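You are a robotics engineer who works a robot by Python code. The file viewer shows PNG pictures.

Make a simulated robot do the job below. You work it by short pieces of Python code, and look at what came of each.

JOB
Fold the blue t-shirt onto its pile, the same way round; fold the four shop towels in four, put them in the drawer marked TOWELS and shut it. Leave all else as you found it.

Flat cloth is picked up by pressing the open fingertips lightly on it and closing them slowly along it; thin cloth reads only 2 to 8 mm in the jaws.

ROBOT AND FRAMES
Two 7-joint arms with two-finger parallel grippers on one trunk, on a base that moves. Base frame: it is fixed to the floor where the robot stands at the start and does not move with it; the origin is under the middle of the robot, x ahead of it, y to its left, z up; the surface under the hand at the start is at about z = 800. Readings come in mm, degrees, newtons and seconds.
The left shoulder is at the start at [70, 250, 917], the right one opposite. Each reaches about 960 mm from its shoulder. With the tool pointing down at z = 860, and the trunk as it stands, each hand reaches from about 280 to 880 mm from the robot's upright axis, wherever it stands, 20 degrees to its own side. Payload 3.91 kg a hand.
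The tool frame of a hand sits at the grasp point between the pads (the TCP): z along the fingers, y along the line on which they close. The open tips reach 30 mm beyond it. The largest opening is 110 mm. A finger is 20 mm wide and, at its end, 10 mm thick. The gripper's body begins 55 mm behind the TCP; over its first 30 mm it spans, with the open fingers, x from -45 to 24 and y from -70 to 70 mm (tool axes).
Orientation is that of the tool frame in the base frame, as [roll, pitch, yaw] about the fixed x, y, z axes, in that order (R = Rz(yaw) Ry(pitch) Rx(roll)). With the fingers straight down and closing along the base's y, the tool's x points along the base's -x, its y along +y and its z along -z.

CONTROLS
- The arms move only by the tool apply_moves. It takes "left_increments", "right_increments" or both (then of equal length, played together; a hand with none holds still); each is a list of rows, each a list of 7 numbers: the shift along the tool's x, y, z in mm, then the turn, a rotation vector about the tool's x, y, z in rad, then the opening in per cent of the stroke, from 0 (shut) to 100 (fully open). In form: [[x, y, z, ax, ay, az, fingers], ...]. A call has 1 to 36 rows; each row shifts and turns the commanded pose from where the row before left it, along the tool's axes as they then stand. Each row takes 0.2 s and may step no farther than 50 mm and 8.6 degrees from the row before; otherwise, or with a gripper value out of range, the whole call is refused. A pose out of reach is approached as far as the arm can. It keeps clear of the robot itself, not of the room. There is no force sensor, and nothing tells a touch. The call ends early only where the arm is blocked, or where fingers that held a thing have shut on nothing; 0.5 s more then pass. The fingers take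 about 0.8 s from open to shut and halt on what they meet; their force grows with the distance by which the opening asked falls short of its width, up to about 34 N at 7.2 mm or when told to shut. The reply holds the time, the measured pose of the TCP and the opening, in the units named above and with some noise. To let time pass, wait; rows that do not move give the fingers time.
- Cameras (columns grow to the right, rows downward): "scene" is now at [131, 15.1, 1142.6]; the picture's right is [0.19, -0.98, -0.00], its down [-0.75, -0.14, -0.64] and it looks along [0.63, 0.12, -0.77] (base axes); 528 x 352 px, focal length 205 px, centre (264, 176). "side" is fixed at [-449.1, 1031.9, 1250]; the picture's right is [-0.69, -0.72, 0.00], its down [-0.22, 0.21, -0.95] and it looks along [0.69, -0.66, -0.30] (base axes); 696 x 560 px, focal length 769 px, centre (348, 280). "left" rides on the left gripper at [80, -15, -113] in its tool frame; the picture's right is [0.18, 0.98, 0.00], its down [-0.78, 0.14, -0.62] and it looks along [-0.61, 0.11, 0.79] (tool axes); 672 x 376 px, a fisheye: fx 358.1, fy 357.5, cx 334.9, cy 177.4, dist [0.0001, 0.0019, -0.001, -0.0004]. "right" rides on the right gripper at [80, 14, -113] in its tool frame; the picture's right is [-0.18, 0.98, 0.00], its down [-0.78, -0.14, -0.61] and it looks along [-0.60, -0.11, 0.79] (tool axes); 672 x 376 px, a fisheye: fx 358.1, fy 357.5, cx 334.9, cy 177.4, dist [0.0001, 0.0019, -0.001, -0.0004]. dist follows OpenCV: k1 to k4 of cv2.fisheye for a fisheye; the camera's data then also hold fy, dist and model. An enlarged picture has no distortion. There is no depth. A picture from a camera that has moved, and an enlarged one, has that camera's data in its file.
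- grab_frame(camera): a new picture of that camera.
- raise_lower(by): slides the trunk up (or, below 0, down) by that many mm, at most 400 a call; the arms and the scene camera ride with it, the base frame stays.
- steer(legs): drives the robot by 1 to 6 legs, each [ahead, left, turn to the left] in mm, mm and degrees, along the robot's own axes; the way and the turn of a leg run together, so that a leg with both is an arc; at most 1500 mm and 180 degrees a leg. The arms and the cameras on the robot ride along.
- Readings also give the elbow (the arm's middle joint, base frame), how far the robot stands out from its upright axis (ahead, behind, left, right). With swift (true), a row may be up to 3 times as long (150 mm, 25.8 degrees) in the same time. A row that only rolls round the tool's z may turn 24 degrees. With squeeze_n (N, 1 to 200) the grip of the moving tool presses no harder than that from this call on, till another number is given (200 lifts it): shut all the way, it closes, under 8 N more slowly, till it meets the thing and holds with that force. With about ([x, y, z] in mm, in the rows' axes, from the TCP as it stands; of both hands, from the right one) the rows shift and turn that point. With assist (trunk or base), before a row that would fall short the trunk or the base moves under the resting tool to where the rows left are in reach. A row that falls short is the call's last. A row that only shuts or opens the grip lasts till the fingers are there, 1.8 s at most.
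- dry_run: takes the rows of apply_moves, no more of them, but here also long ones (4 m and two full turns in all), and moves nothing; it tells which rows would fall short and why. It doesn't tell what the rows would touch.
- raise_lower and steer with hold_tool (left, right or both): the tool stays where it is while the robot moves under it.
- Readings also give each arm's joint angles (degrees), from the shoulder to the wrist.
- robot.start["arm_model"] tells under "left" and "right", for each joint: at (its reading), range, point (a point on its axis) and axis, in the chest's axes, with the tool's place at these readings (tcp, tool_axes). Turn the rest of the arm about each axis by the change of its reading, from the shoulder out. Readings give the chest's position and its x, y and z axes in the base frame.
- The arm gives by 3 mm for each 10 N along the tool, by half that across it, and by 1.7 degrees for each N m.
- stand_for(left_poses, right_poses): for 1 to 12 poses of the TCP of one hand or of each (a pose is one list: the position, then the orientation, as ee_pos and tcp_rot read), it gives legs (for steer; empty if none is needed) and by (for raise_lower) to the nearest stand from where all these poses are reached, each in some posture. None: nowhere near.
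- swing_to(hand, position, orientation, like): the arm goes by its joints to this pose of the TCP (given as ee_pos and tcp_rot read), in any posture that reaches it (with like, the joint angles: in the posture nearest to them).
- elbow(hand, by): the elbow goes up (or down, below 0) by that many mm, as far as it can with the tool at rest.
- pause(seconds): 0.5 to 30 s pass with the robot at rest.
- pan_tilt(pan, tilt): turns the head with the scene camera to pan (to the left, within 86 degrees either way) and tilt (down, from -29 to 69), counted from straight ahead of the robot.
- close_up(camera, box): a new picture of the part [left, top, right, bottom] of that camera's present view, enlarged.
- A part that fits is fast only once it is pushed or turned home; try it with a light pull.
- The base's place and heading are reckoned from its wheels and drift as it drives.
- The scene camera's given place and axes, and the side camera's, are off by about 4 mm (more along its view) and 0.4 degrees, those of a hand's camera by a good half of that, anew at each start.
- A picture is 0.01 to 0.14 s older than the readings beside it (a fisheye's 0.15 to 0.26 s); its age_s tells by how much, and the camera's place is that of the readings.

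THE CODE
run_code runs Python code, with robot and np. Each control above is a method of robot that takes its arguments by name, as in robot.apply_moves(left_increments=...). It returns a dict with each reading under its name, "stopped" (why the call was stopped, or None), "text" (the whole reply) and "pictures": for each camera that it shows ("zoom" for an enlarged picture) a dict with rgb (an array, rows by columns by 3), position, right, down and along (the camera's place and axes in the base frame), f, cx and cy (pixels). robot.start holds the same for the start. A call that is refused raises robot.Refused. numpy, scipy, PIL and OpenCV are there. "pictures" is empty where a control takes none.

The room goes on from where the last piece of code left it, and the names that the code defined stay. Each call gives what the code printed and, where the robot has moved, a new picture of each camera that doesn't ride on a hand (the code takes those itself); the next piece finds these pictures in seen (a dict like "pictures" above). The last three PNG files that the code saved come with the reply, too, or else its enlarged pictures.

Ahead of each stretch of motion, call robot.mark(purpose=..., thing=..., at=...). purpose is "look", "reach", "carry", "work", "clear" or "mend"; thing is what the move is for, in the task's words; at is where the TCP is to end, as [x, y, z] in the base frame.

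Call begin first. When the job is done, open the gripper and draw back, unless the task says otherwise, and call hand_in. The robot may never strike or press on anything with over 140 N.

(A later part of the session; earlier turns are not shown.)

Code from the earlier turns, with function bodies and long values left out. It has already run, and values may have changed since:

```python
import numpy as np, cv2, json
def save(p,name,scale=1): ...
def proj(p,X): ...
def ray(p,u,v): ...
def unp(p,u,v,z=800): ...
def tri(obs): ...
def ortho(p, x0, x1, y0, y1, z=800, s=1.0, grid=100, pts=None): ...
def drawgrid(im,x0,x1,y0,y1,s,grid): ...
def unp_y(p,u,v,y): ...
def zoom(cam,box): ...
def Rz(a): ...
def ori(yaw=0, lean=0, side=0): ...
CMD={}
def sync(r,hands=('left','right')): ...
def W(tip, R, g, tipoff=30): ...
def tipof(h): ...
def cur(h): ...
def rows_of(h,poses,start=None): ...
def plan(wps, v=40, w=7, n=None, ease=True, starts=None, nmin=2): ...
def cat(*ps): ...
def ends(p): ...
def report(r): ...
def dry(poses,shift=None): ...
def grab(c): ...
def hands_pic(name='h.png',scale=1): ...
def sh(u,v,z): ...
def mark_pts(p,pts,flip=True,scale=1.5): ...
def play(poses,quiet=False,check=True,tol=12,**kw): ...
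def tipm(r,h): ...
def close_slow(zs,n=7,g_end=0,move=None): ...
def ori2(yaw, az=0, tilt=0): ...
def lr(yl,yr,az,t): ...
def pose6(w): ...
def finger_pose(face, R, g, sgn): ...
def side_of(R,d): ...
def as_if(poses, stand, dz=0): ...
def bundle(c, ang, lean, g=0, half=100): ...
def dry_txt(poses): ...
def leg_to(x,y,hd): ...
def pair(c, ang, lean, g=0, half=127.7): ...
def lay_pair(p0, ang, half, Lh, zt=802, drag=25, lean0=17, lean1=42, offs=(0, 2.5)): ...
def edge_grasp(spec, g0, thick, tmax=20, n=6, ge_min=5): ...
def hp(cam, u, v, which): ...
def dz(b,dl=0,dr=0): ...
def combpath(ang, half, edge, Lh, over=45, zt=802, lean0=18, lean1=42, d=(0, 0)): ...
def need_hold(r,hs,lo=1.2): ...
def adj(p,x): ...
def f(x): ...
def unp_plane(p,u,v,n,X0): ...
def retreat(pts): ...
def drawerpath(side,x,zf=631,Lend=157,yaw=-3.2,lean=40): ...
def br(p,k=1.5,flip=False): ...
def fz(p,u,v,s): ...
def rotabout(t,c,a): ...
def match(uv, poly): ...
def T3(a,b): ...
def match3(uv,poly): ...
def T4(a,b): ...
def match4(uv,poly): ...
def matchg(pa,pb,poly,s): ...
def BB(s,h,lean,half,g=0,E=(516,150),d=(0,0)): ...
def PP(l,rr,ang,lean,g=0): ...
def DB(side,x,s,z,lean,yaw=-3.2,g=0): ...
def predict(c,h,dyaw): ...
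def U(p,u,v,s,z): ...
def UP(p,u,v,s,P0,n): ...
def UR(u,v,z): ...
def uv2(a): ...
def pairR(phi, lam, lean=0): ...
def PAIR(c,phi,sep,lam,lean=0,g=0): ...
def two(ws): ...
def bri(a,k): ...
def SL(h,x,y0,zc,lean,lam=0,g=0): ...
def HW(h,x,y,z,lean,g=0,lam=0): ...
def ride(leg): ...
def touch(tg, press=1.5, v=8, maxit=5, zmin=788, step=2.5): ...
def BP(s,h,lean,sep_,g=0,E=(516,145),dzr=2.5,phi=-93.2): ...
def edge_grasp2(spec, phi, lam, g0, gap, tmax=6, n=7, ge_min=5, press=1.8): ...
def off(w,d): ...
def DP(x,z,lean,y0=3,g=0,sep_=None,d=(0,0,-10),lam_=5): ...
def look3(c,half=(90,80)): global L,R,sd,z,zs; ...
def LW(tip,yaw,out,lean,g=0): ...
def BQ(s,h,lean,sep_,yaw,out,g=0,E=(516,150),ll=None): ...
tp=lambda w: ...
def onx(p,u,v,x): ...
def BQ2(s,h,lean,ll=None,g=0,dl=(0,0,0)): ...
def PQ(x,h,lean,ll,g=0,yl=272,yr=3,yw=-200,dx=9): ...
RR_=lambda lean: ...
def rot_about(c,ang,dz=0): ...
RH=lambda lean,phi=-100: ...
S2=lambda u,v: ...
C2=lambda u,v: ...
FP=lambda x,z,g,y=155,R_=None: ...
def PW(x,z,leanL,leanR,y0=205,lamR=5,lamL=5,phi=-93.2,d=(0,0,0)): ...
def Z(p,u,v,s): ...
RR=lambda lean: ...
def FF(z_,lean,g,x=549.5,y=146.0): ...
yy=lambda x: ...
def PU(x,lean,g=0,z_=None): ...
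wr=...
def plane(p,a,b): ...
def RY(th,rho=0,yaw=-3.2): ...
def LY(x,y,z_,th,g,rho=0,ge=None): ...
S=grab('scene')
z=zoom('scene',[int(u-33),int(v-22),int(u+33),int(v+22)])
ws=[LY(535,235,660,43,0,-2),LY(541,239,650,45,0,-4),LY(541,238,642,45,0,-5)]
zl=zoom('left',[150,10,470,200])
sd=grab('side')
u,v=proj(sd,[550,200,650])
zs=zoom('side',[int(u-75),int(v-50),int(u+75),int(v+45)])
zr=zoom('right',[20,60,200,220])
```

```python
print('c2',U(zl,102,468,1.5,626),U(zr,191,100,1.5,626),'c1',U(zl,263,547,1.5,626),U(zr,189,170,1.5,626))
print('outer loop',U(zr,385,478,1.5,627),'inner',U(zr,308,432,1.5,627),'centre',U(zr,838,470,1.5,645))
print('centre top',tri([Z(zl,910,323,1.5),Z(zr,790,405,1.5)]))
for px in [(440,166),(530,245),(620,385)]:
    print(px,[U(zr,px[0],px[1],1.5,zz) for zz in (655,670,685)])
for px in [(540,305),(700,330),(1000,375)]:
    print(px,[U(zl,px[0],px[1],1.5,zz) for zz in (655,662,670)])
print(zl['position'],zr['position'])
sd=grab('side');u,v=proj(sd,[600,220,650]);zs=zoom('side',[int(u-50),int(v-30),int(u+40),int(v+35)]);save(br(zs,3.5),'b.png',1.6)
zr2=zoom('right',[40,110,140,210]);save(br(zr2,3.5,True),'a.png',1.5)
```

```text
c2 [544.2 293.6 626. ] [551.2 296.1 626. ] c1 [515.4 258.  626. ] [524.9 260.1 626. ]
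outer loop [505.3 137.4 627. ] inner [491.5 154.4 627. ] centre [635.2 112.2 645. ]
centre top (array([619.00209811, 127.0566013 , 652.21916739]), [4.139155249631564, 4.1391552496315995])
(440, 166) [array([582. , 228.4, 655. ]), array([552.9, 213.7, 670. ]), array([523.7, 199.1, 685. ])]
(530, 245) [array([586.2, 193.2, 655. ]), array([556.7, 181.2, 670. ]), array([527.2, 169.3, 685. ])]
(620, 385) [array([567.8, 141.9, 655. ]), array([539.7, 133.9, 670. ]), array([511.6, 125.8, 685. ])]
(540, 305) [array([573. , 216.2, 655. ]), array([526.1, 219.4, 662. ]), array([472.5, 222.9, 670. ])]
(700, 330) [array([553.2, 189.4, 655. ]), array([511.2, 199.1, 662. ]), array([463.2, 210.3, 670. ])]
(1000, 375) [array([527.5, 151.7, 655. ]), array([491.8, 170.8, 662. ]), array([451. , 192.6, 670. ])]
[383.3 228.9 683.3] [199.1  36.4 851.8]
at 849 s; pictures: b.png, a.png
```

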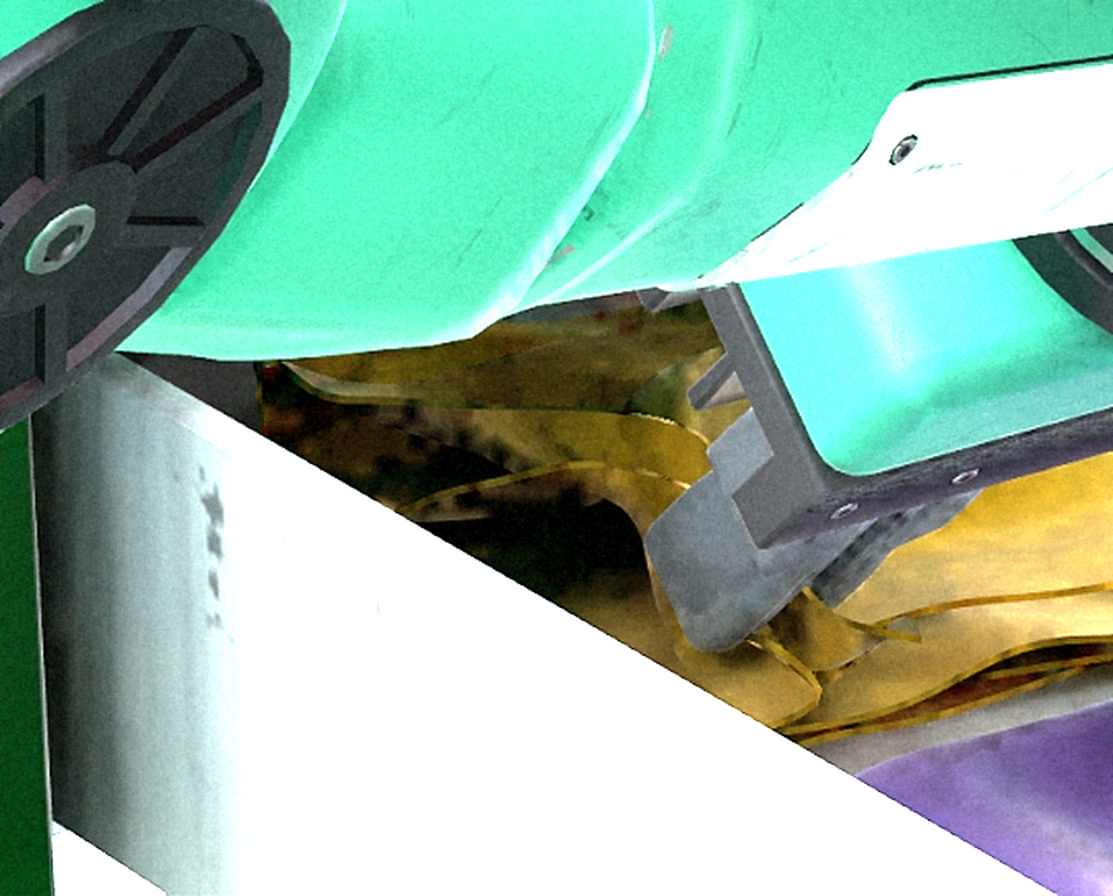

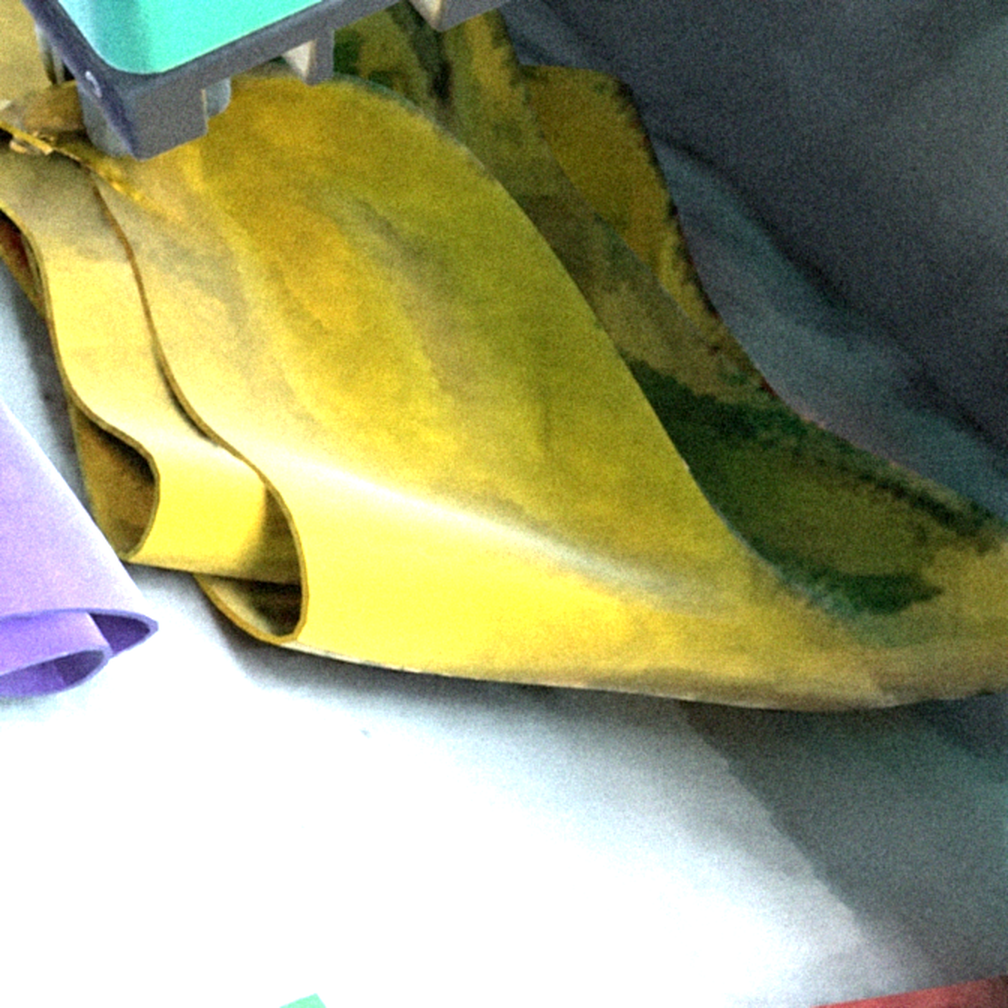

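```python
wa=[LY(537,240,641,44,0,-5),LY(537,240,641,44,14,-6),LY(537,241,641.5,44,26,-6)]
wb=[LY(536,256,643,43,24,-5),LY(535,270,645,42,20,-3),LY(524,272,662,39,22,0),LY(490,262,700,33,30,0)]
Pa={'left':[wa[0],wa[1],wa[2]]}
Pb=plan({'left':wb},v=16,w=5,starts=ends(Pa))
P=cat(Pa,Pb);print(len(P['left']),dry_txt(P))
robot.mark(purpose='clear',thing='yellow shop towel',at=[float(v) for v in wb[-1][0]])
r=play(P)
zl=zoom('left',[130,0,450,190]);save(br(zl,2.4,True),'a.png',1.5)
sd=grab('side');u,v=proj(sd,[550,200,650]);zs=zoom('side',[int(u-75),int(v-50),int(u+75),int(v+45)]);save(br(zs,2.2),'b.png',1.6)
zr=zoom('right',[20,60,200,220]);save(br(zr,2.6,True),'c.png',1.5)
```

```text
11 every row is in reach
left tip [491.7 277.  699.2] err [ 0.8  0.1 -0.9] rot err 0.4 w 30.5 q [24, 41, -78, 115, -1, -73, 81] elb [274, 634, 961]
right tip [242.7 113.6 713.1] err [-0.4  2.7 -0.9] rot err 0.1 w 0.0 q [47, 16, -121, 124, 24, -91, 33] elb [377, -208, 974]
at 852 s; pictures: scene, side, a.png, b.png, c.png
```

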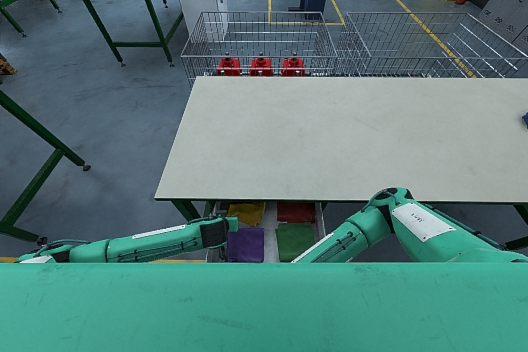

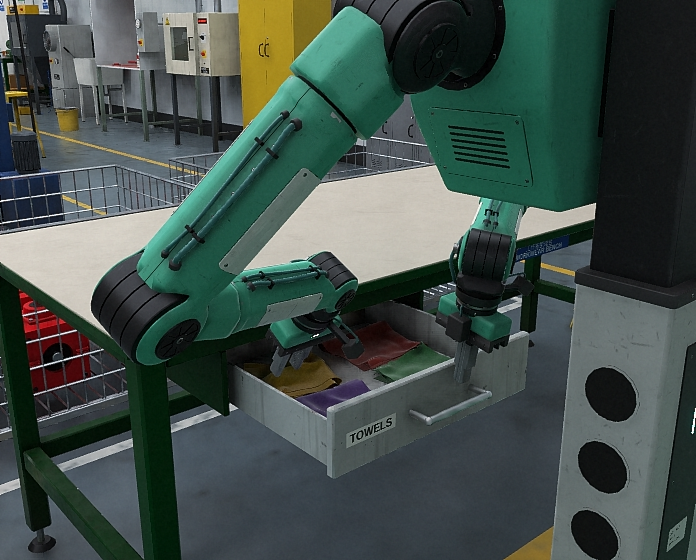

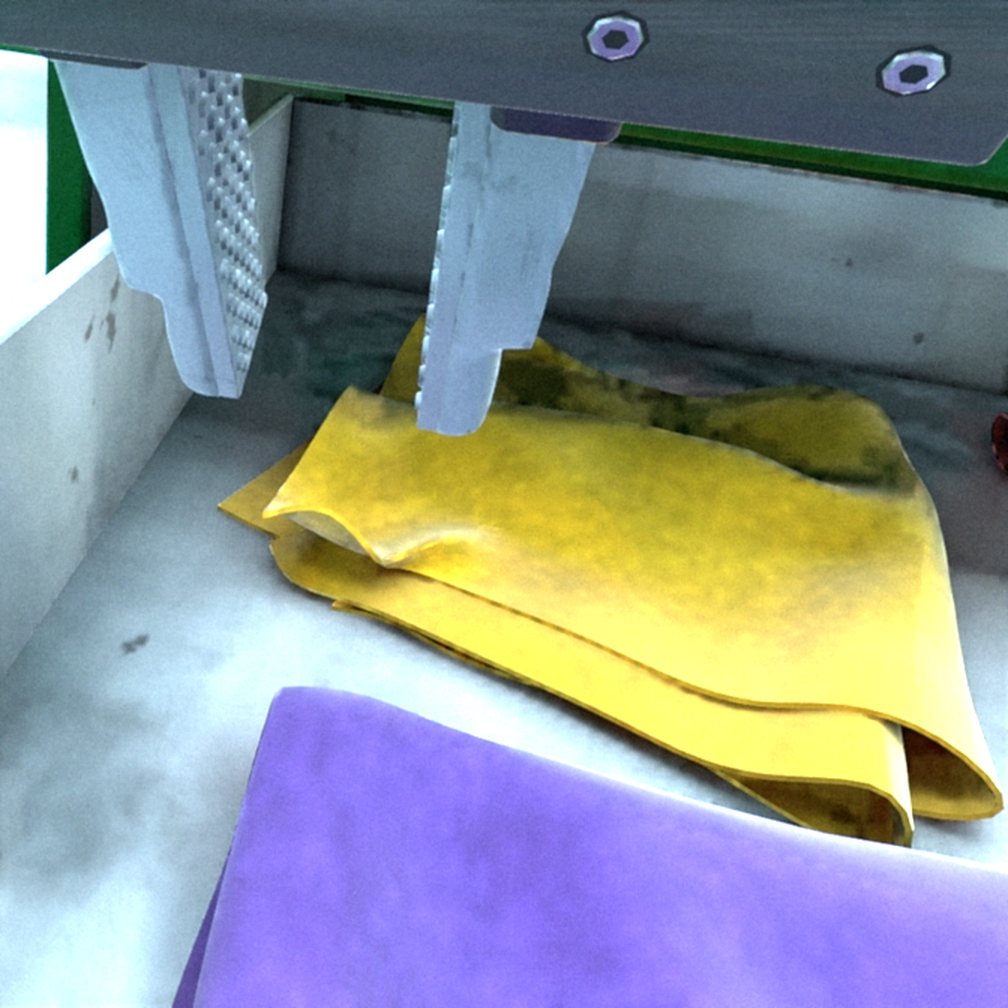

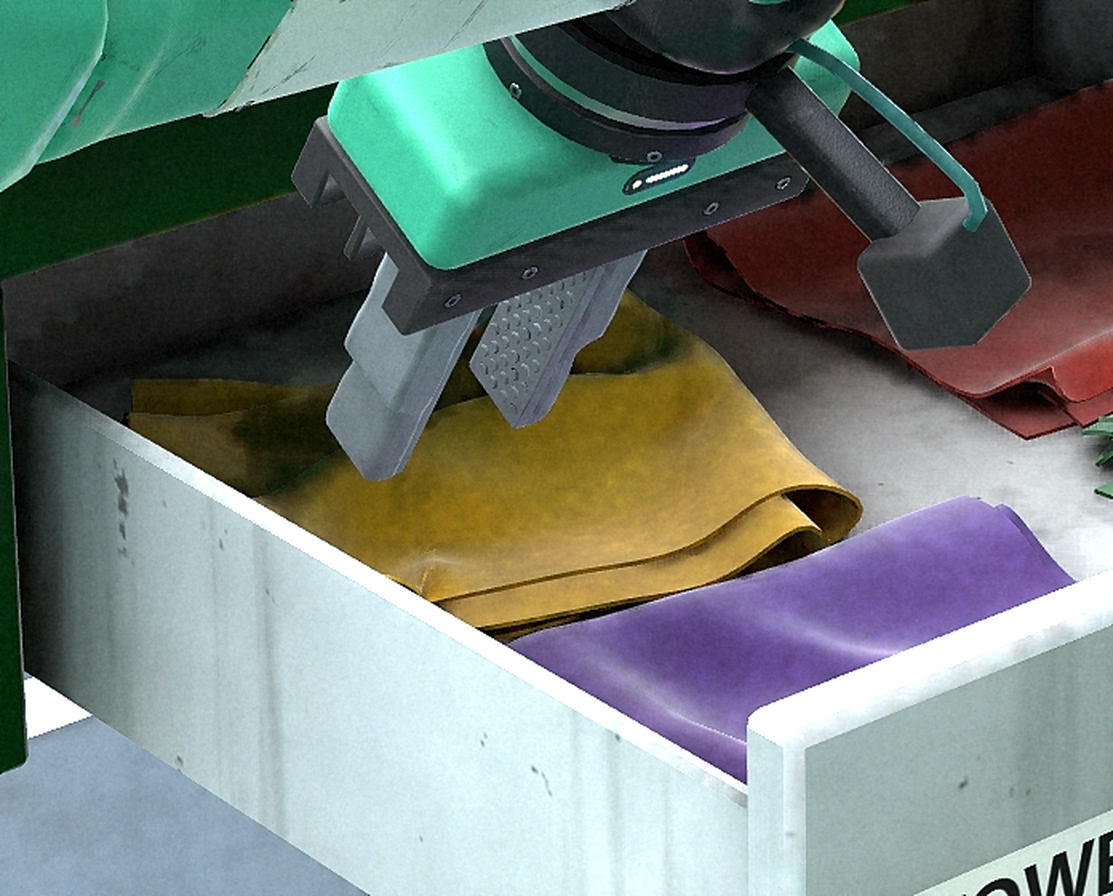

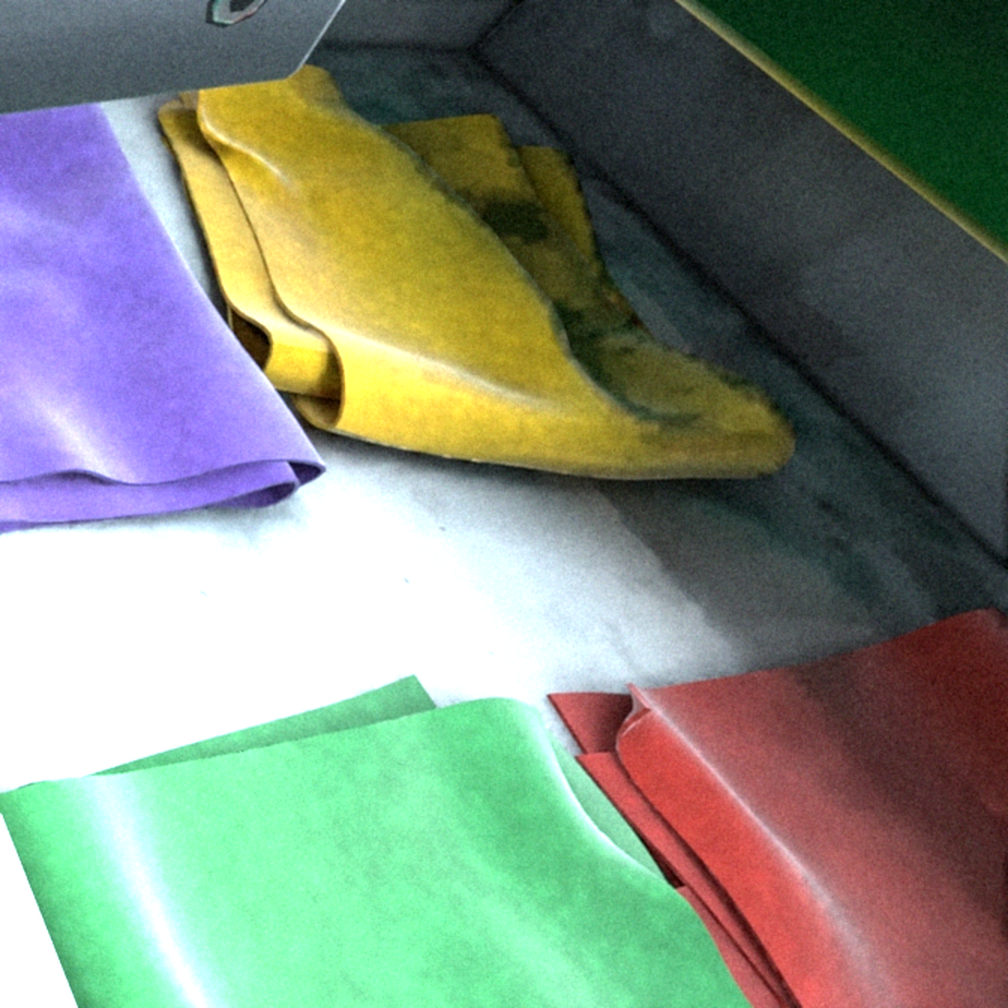

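```python
c2=U(zl,218,506,1.5,626);c1=U(zl,333,606,1.5,626);print('c2',c2,'c1',c1,'c3',U(zl,270,545,1.5,638),U(zl,270,545,1.5,632),'c4',U(zl,263,516,1.5,648),U(zl,263,516,1.5,640))
print('outer loop',tri([Z(zl,1002,805,1.5),Z(zr,340,428,1.5)]),'top of loop',tri([Z(zl,880,712,1.5),Z(zr,318,330,1.5)]))
print('ridge left',tri([Z(zl,352,387,1.5),Z(zr,315,67,1.5)]),'ridge right',tri([Z(zl,900,497,1.5),Z(zr,640,420,1.5)]))
print('upper fold end',tri([Z(zl,420,318,1.5),Z(zr,497,116,1.5)]),'centre',tri([Z(zl,860,397,1.5),Z(zr,775,402,1.5)]))
print('lower fold end',U(zr,565,148,1.5,640))
S=grab('scene');u,v=proj(S,[520,220,640]);z=zoom('scene',[int(u-36),int(v-24),int(u+36),int(v+24)]);save(br(z,2),'a.png',2)
zl2=zoom('left',[200,30,420,170]);save(br(zl2,2.6,True),'b.png',1.8)
```

```text
c2 [547.2 306.9 626. ] c1 [517.4 273.8 626. ] c3 [519.7 289.5 638. ] [527.4 290.4 632. ] c4 [516.2 291.3 648. ] [527.  292.6 640. ]
outer loop (array([484.98849531, 148.70669982, 636.83883624]), [2.9500699237209025, 2.9500699237208674]) top of loop (array([487.62936487, 172.76034025, 649.32486709]), [1.7996076918785344, 1.7996076918786443])
ridge left (array([567.22014866, 276.83664554, 655.64835218]), [0.9446997446812913, 0.944699744681284]) ridge right (array([567.26208625, 132.7429598 , 648.76285961]), [3.369572226572828, 3.369572226572654])
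upper fold end (array([643.86028538, 258.6847161 , 645.9026826 ]), [2.451524583714566, 2.4515245837146873]) centre (array([606.69376536, 128.71368961, 656.66268286]), [3.0583161417813103, 3.0583161417813716])
lower fold end [678.9 249.4 640. ]
at 852 s; pictures: a.png, b.png
```

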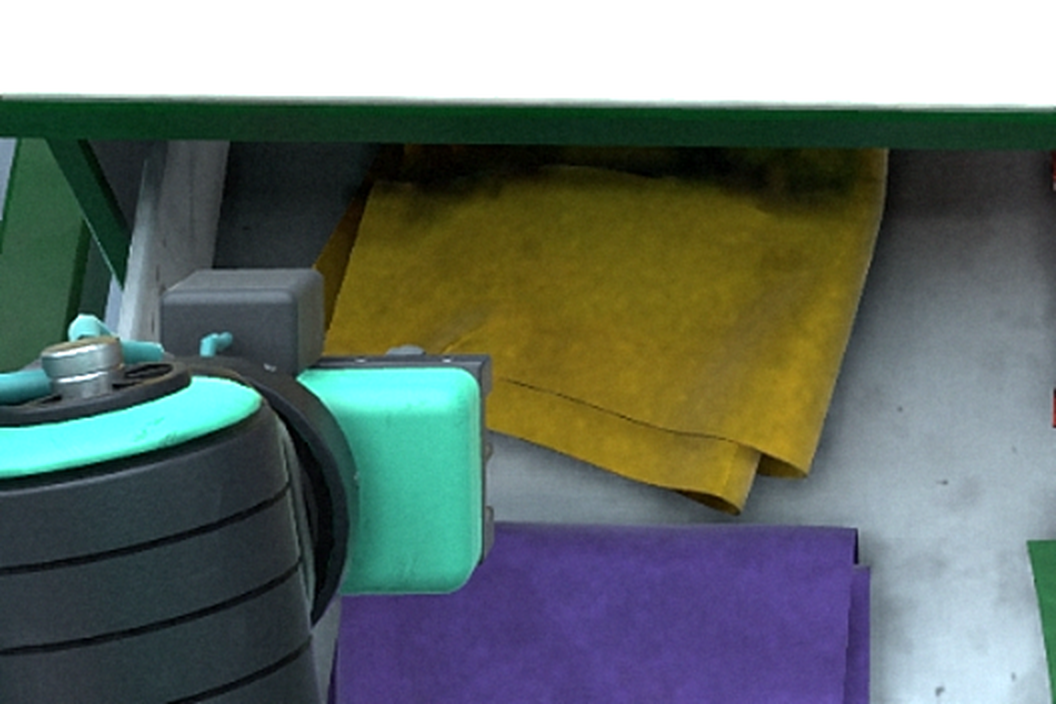

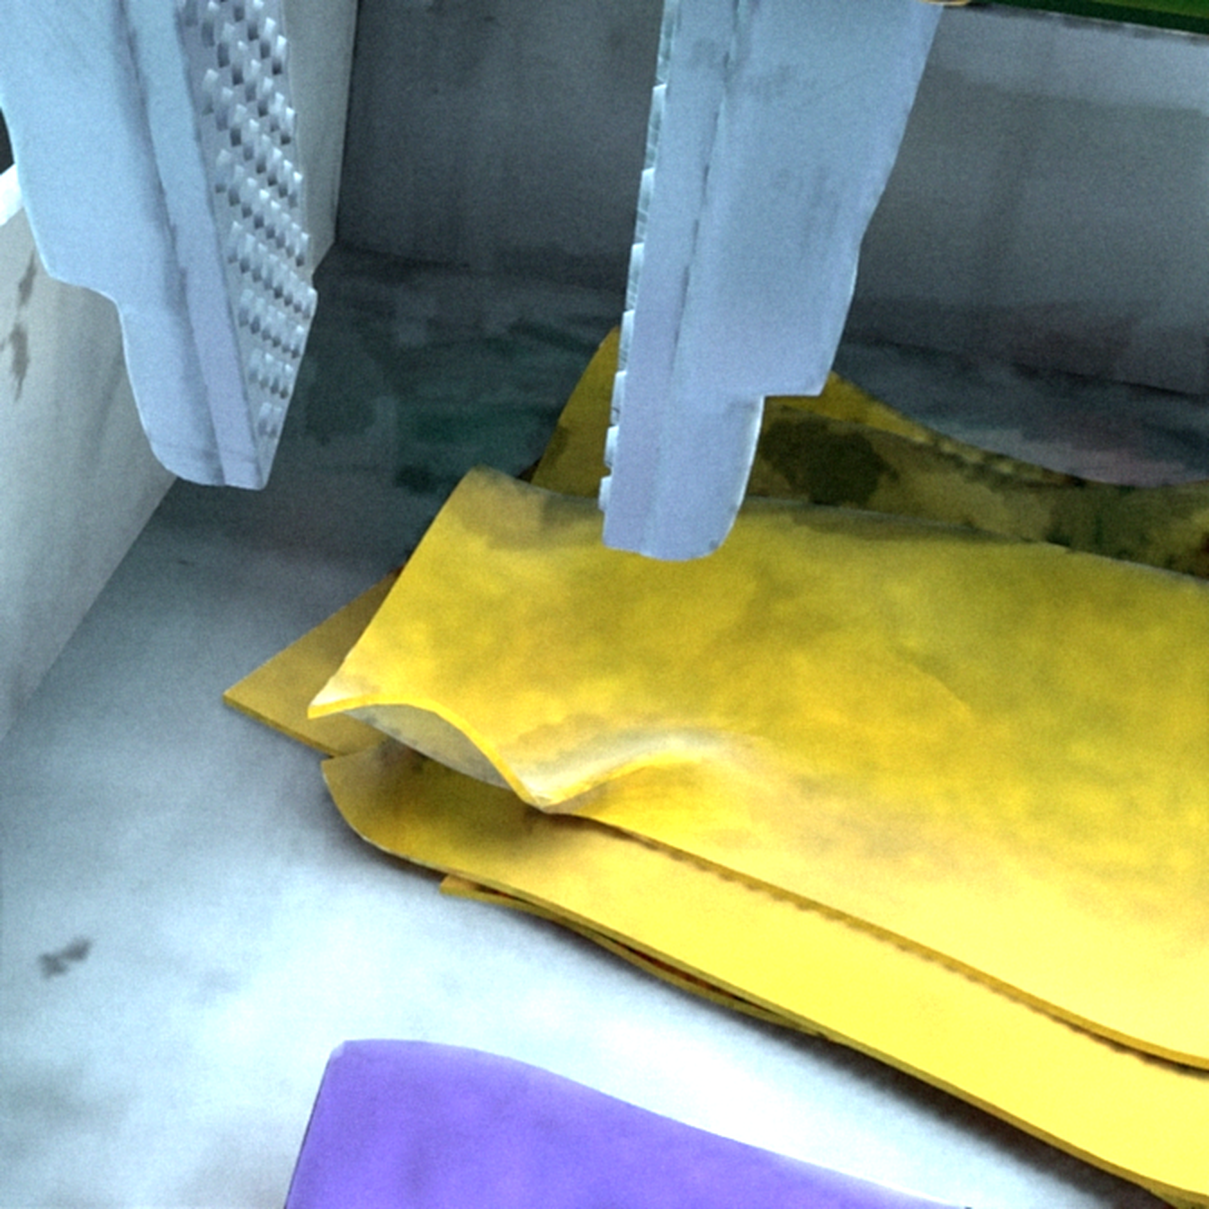

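```python
wl=[W([455,290,765],RY(27),55),W([400,330,835],RY(18),85)]
P=plan({'left':wl},v=35,w=6);print(len(P['left']),dry_txt(P))
robot.mark(purpose='clear',thing='yellow shop towel',at=[float(v) for v in wl[-1][0]])
r=play(P,quiet=True)
S0=grab('scene')
Pb=plan({'right':wr[3:]},v=20,w=5)
robot.mark(purpose='work',thing='drawer marked TOWELS',at=[float(v) for v in wr[-1][0]])
r=play(Pb)
u,v=proj(S0,[450,120,640]);save(br(S0,1.5)[int(v-48):int(v+48),int(u-72):int(u+72)],'a.png',5)
sd=grab('side');u,v=proj(sd,[520,160,690]);zs=zoom('side',[int(u-150),int(v-90),int(u+130),int(v+90)]);save(br(zs,1.8),'b.png',1.6)
L,R=hands_pic('c.png',1.3)
```

```text
7 every row is in reach
left tip [400.7 329.9 834.3] err [ 0.7 -0.  -0.7] rot err 0.4 w 85.6 q [27, 54, -71, 142, 24, -91, 78] elb [267, 699, 1025]
right tip [502.   98.5 704.4] err [-0.9  2.2 -1.1] rot err 0.2 w 0.0 q [58, 14, -125, 104, 1, -87, 34] elb [428, -204, 1032]
at 857 s; pictures: scene, side, a.png, b.png, c.png
```

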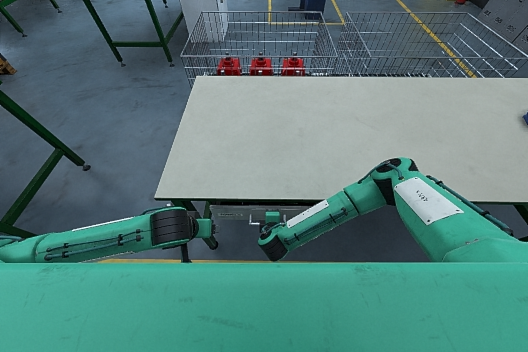

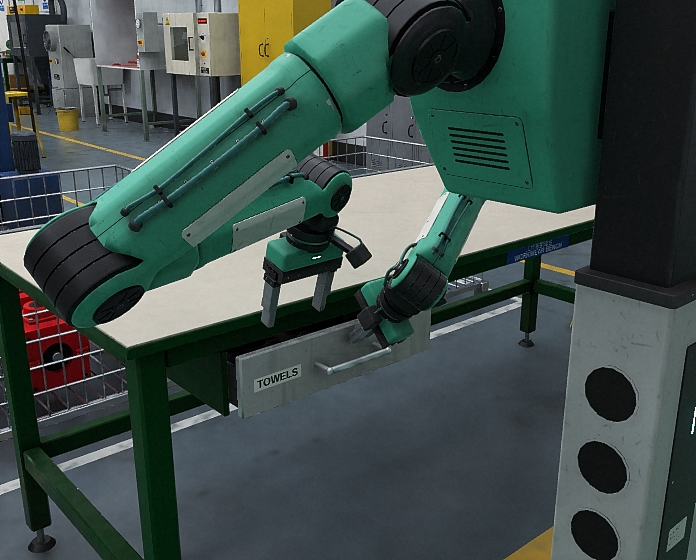

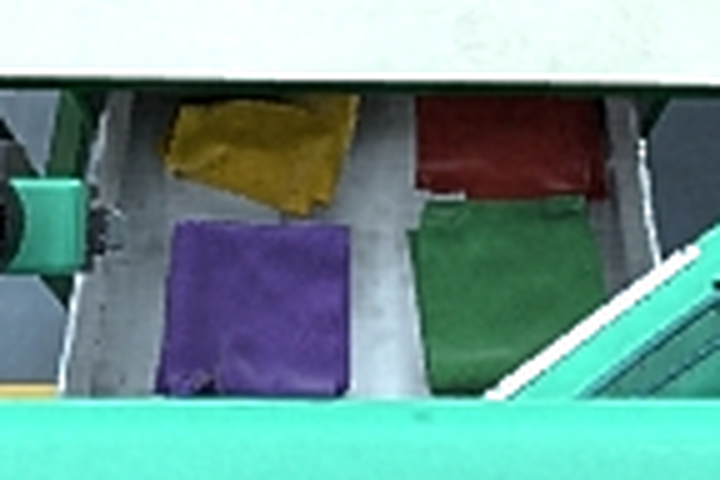

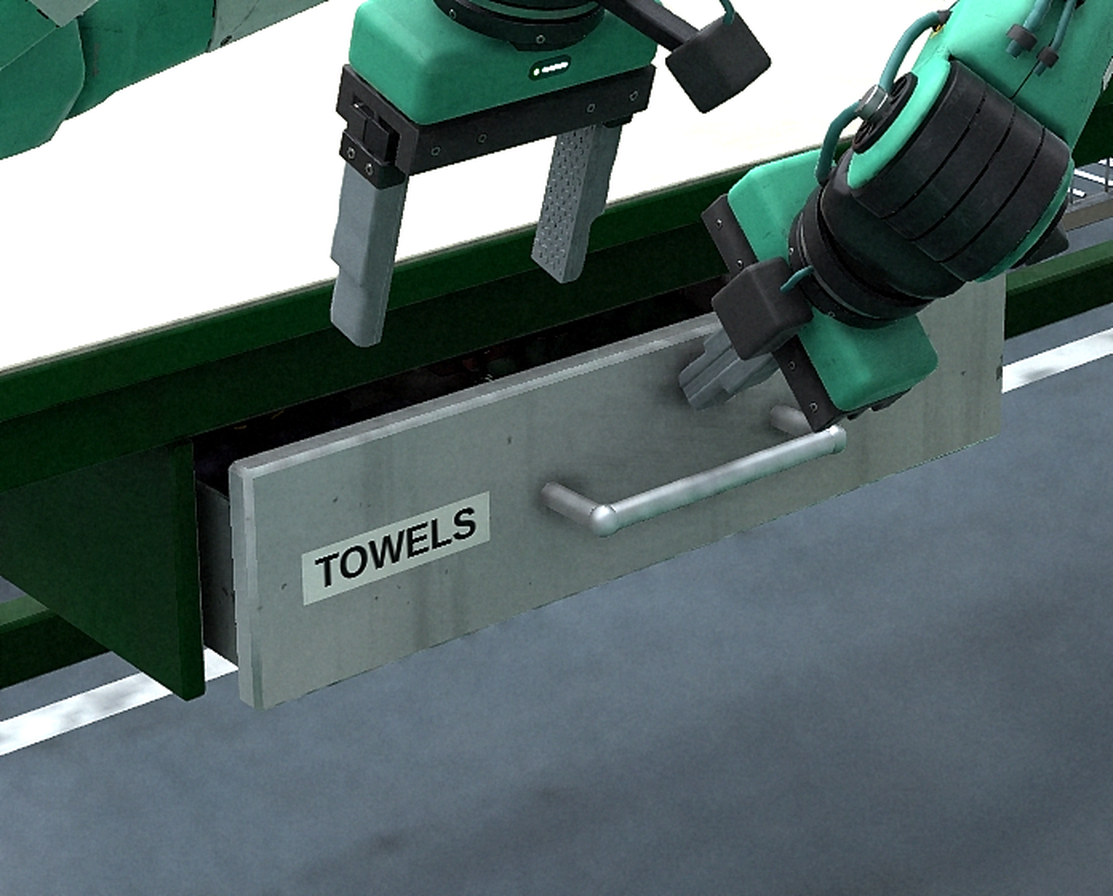

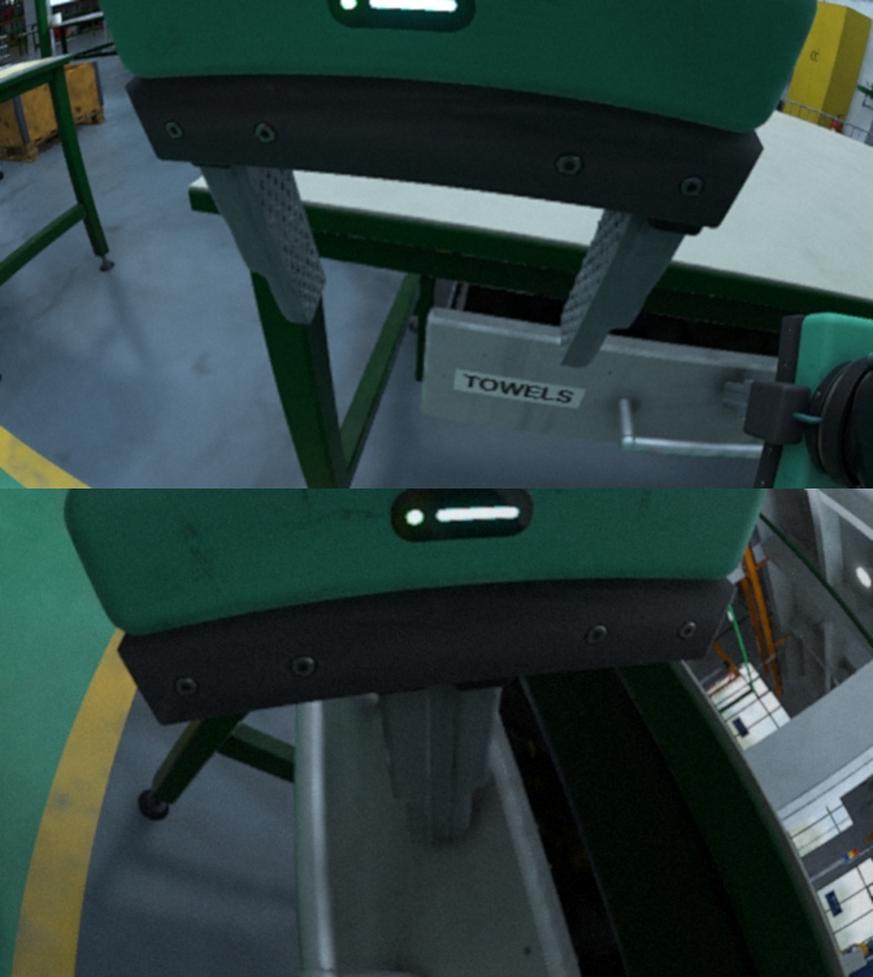

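```python
robot.mark(purpose='work',thing='drawer marked TOWELS',at=[float(v) for v in PU(519,-48)[0]])
r=play({'right':[PU(509,-48),PU(514,-48),PU(518,-48)]},quiet=True)
for xc in (521,524,527,530,533,536):
    e=np.array(r['right_ee_pos'])-CMD['right']['p'];print(tipm(r,'right').round(1),e.round(1))
    if e[0]<-3: break
    r=play({'right':[PU(xc,-48)]},quiet=True)
report(r)
sd=grab('side');u,v=proj(sd,[520,160,690]);zs=zoom('side',[int(u-150),int(v-90),int(u+130),int(v+90)]);save(br(zs,1.8),'b.png',1.6)
L,R=hands_pic('c.png',1.3)
```

```text
[518.   98.2 704.3] [-0.   2.7 -1.2]
[518.   98.1 704.1] [-2.9  2.7 -1.3]
[518.   98.1 704.2] [-5.8  2.9 -1.2]
left tip [399.7 330.  834.5] err [-0.4  0.1 -0.5] rot err 0.5 w 85.6 q [27, 54, -71, 142, 24, -91, 78] elb [266, 699, 1025]
right tip [518.   98.1 704.2] err [-5.8  2.9 -1.2] rot err 0.5 w 0.0 q [59, 15, -124, 103, 2, -84, 33] elb [430, -207, 1037]
at 859 s; pictures: scene, side, b.png, c.png
```

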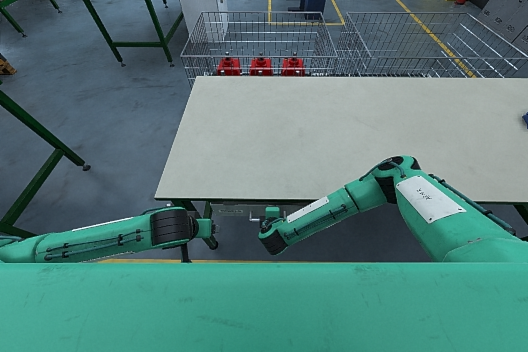

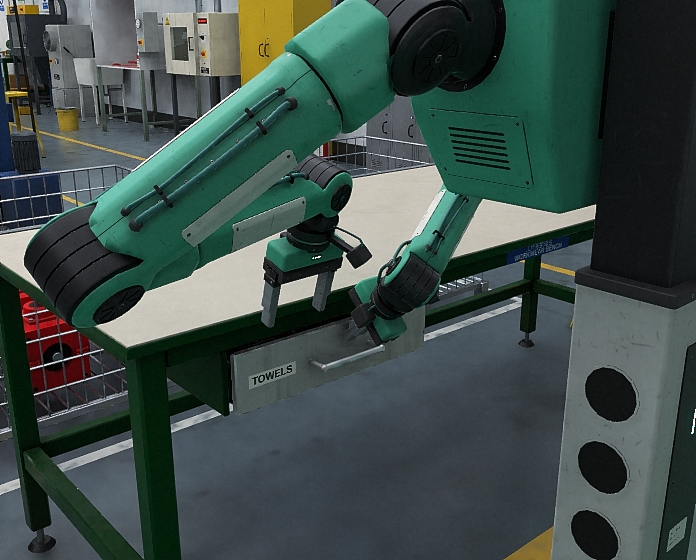

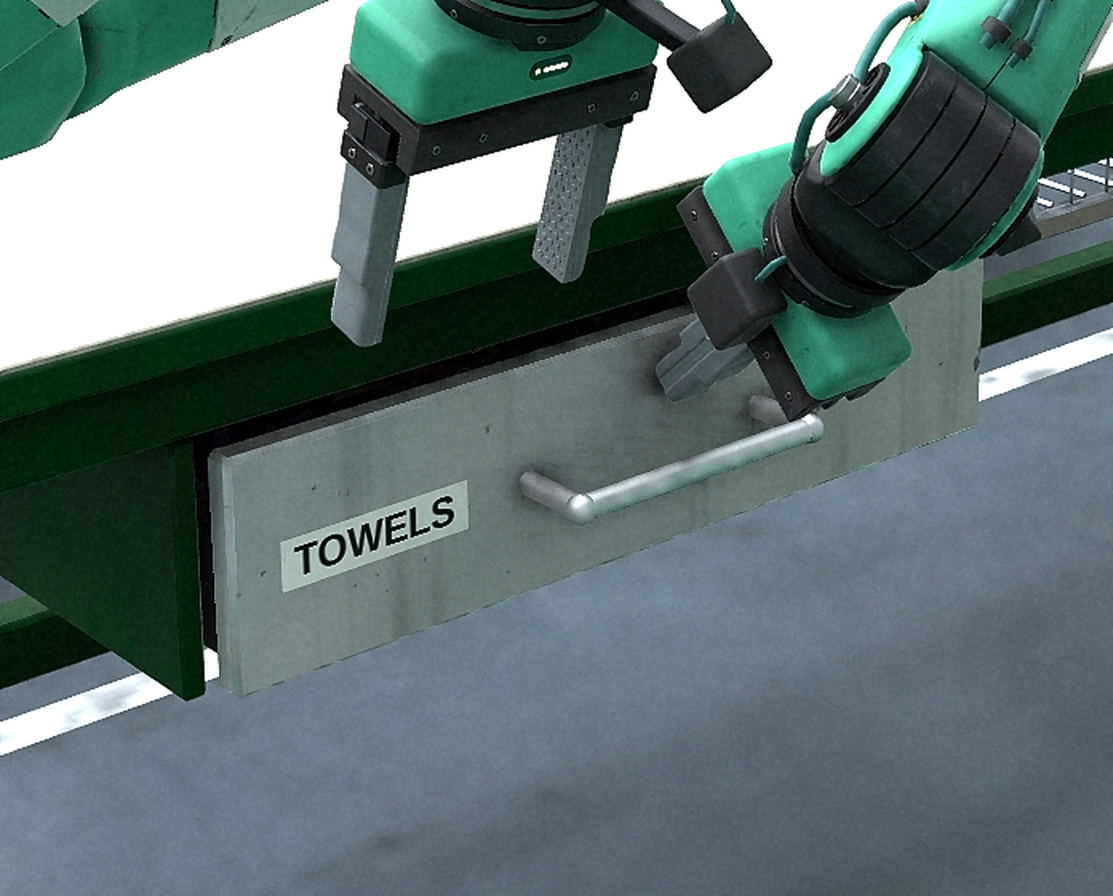

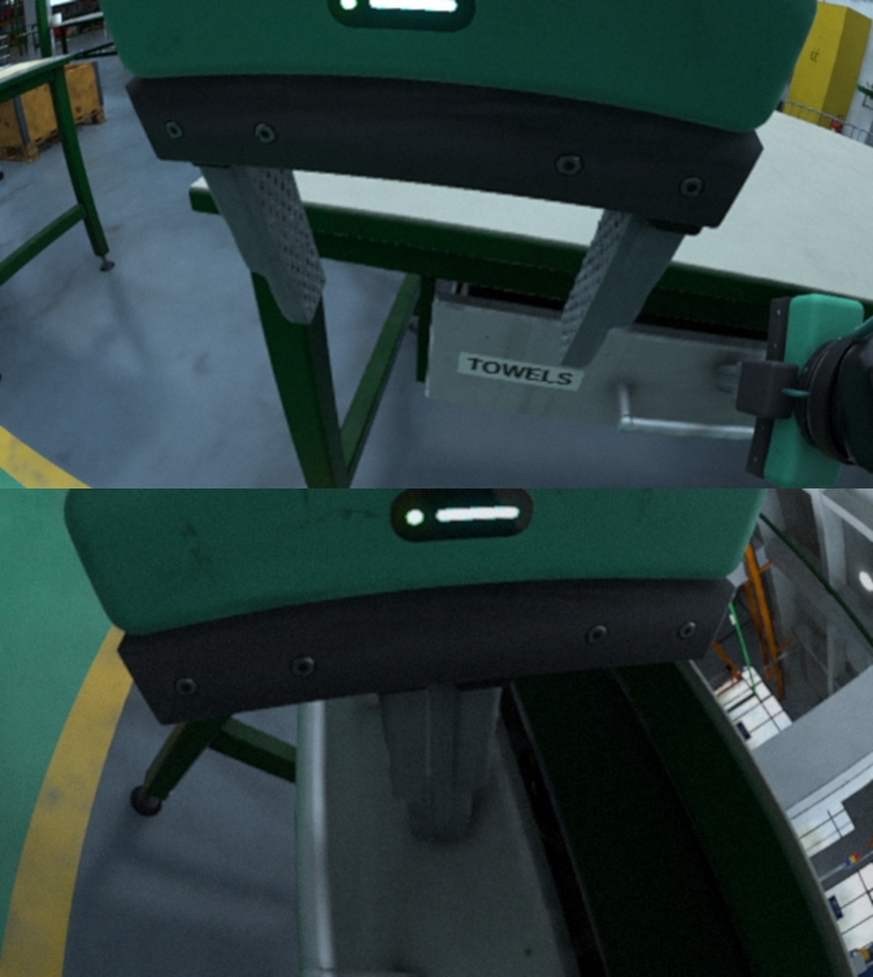

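```python
wr2=[PU(495,-46,g=0,z_=712),HW('right',445,70,765,-34,45),HW('right',400,10,835,-18,85)]
P=plan({'right':wr2},v=32,w=6);print(len(P['right']),dry_txt(P))
robot.mark(purpose='clear',thing='drawer marked TOWELS',at=[float(v) for v in wr2[-1][0]])
r=play(P)
sd=grab('side');s0=robot.start['pictures']['side']
box=(slice(290,430),slice(200,440))
save(np.vstack([br(s0,1.5)[box],br(sd,1.5)[box]]),'a.png',4)
a=cv2.cvtColor(s0['rgb'],cv2.COLOR_RGB2GRAY).astype(np.float32);b=cv2.cvtColor(sd['rgb'],cv2.COLOR_RGB2GRAY).astype(np.float32)
print('label shift px',cv2.phaseCorrelate(a[355:395,243:303],b[355:395,243:303]))
S=grab('scene');z=zoom('scene',[440,70,528,160]);save(z,'b.png',1.6)
```

```text
9 every row is in reach
left tip [400.4 329.7 834.3] err [ 0.4 -0.2 -0.7] rot err 0.4 w 85.6 q [27, 54, -71, 142, 24, -91, 78] elb [266, 699, 1025]
right tip [399.8  12.7 835.4] err [-0.1  2.6  0.4] rot err 0.2 w 85.3 q [72, 35, -116, 136, 36, -84, 22] elb [413, -334, 1136]
label shift px ((0.038383926955241066, 0.05253976914491787), 0.9749544558922449)
at 861 s; pictures: scene, side, a.png, b.png
```

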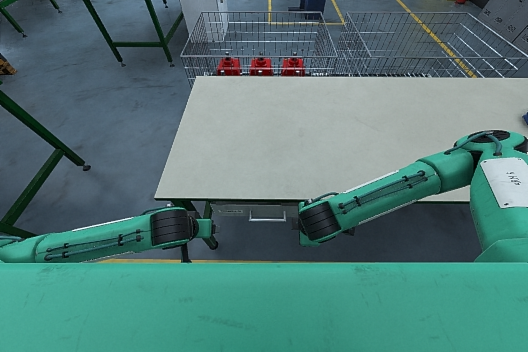

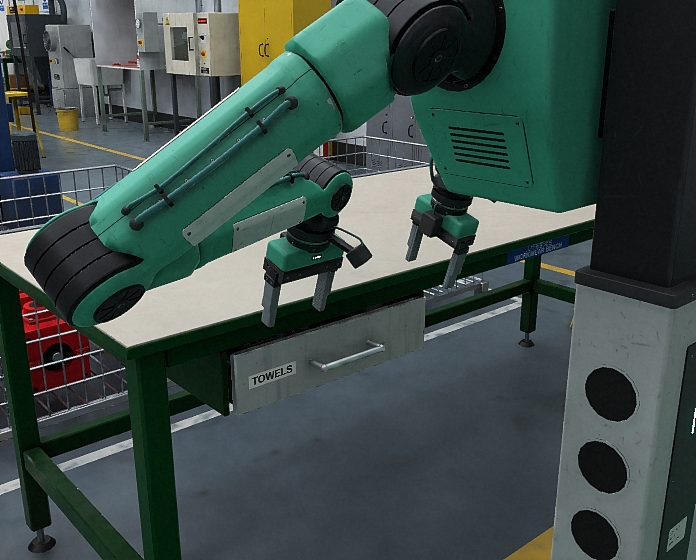

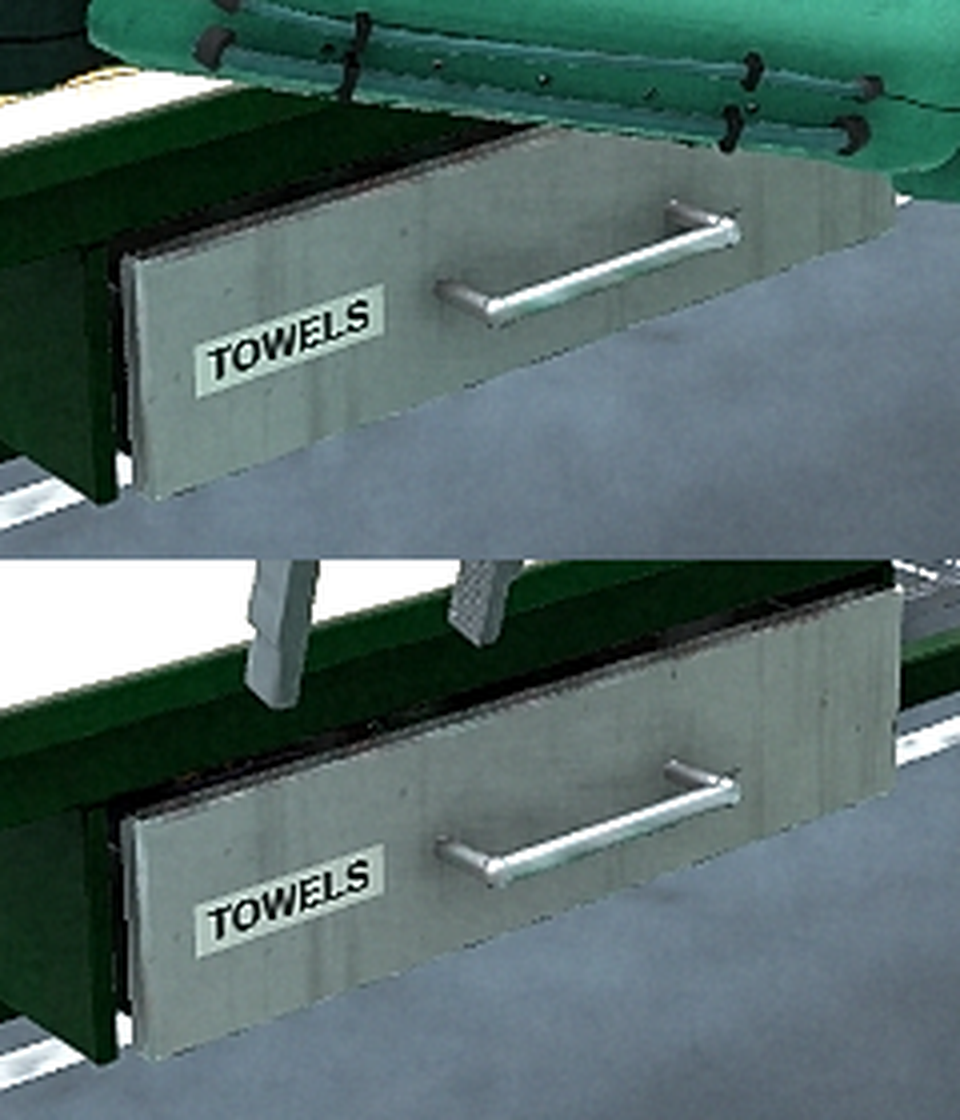

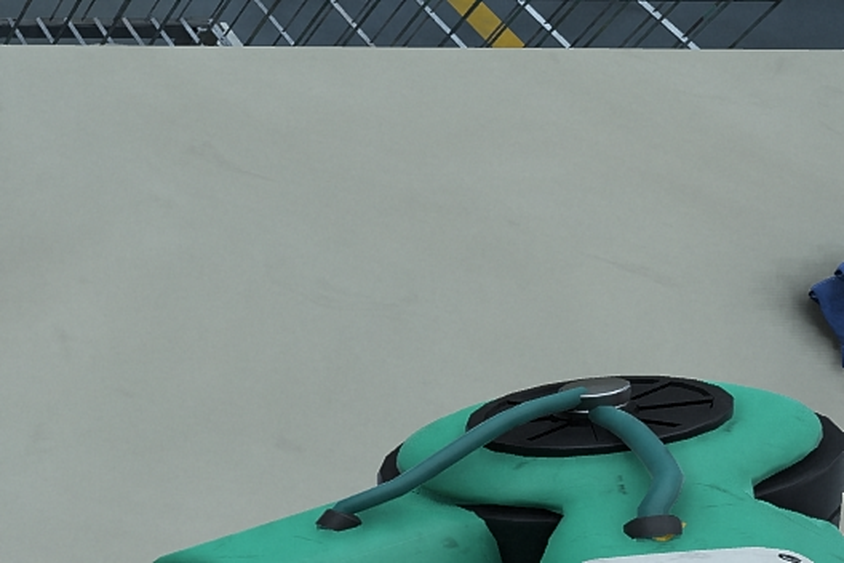

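```python
robot.mark(purpose='look',thing='blue t-shirt',at=[float(v) for v in CMD['right']['p']])
r=robot.pan_tilt(pan=-25,tilt=45)
S=grab('scene');save(S,'a.png',2)
m=(S['rgb'][...,2].astype(int)-S['rgb'][...,0]>35)&(S['rgb'][...,2].astype(int)-S['rgb'][...,1]>22)&(S['rgb'][...,0]<70)
n,lab,st,ce=cv2.connectedComponentsWithStats(m.astype(np.uint8));i=1+np.argmax(st[1:,4]);print(st[i],ce[i])
u,v=ce[i];z=zoom('scene',[int(max(u-54,0)),int(v-36),int(min(u+54,528)),int(v+36)]);save(br(z,1.5),'b.png',2)
```

```text
[ 382   92   65   40 1308] [413.89449541 113.5206422 ]
at 862 s; pictures: scene, side, a.png, b.png
```

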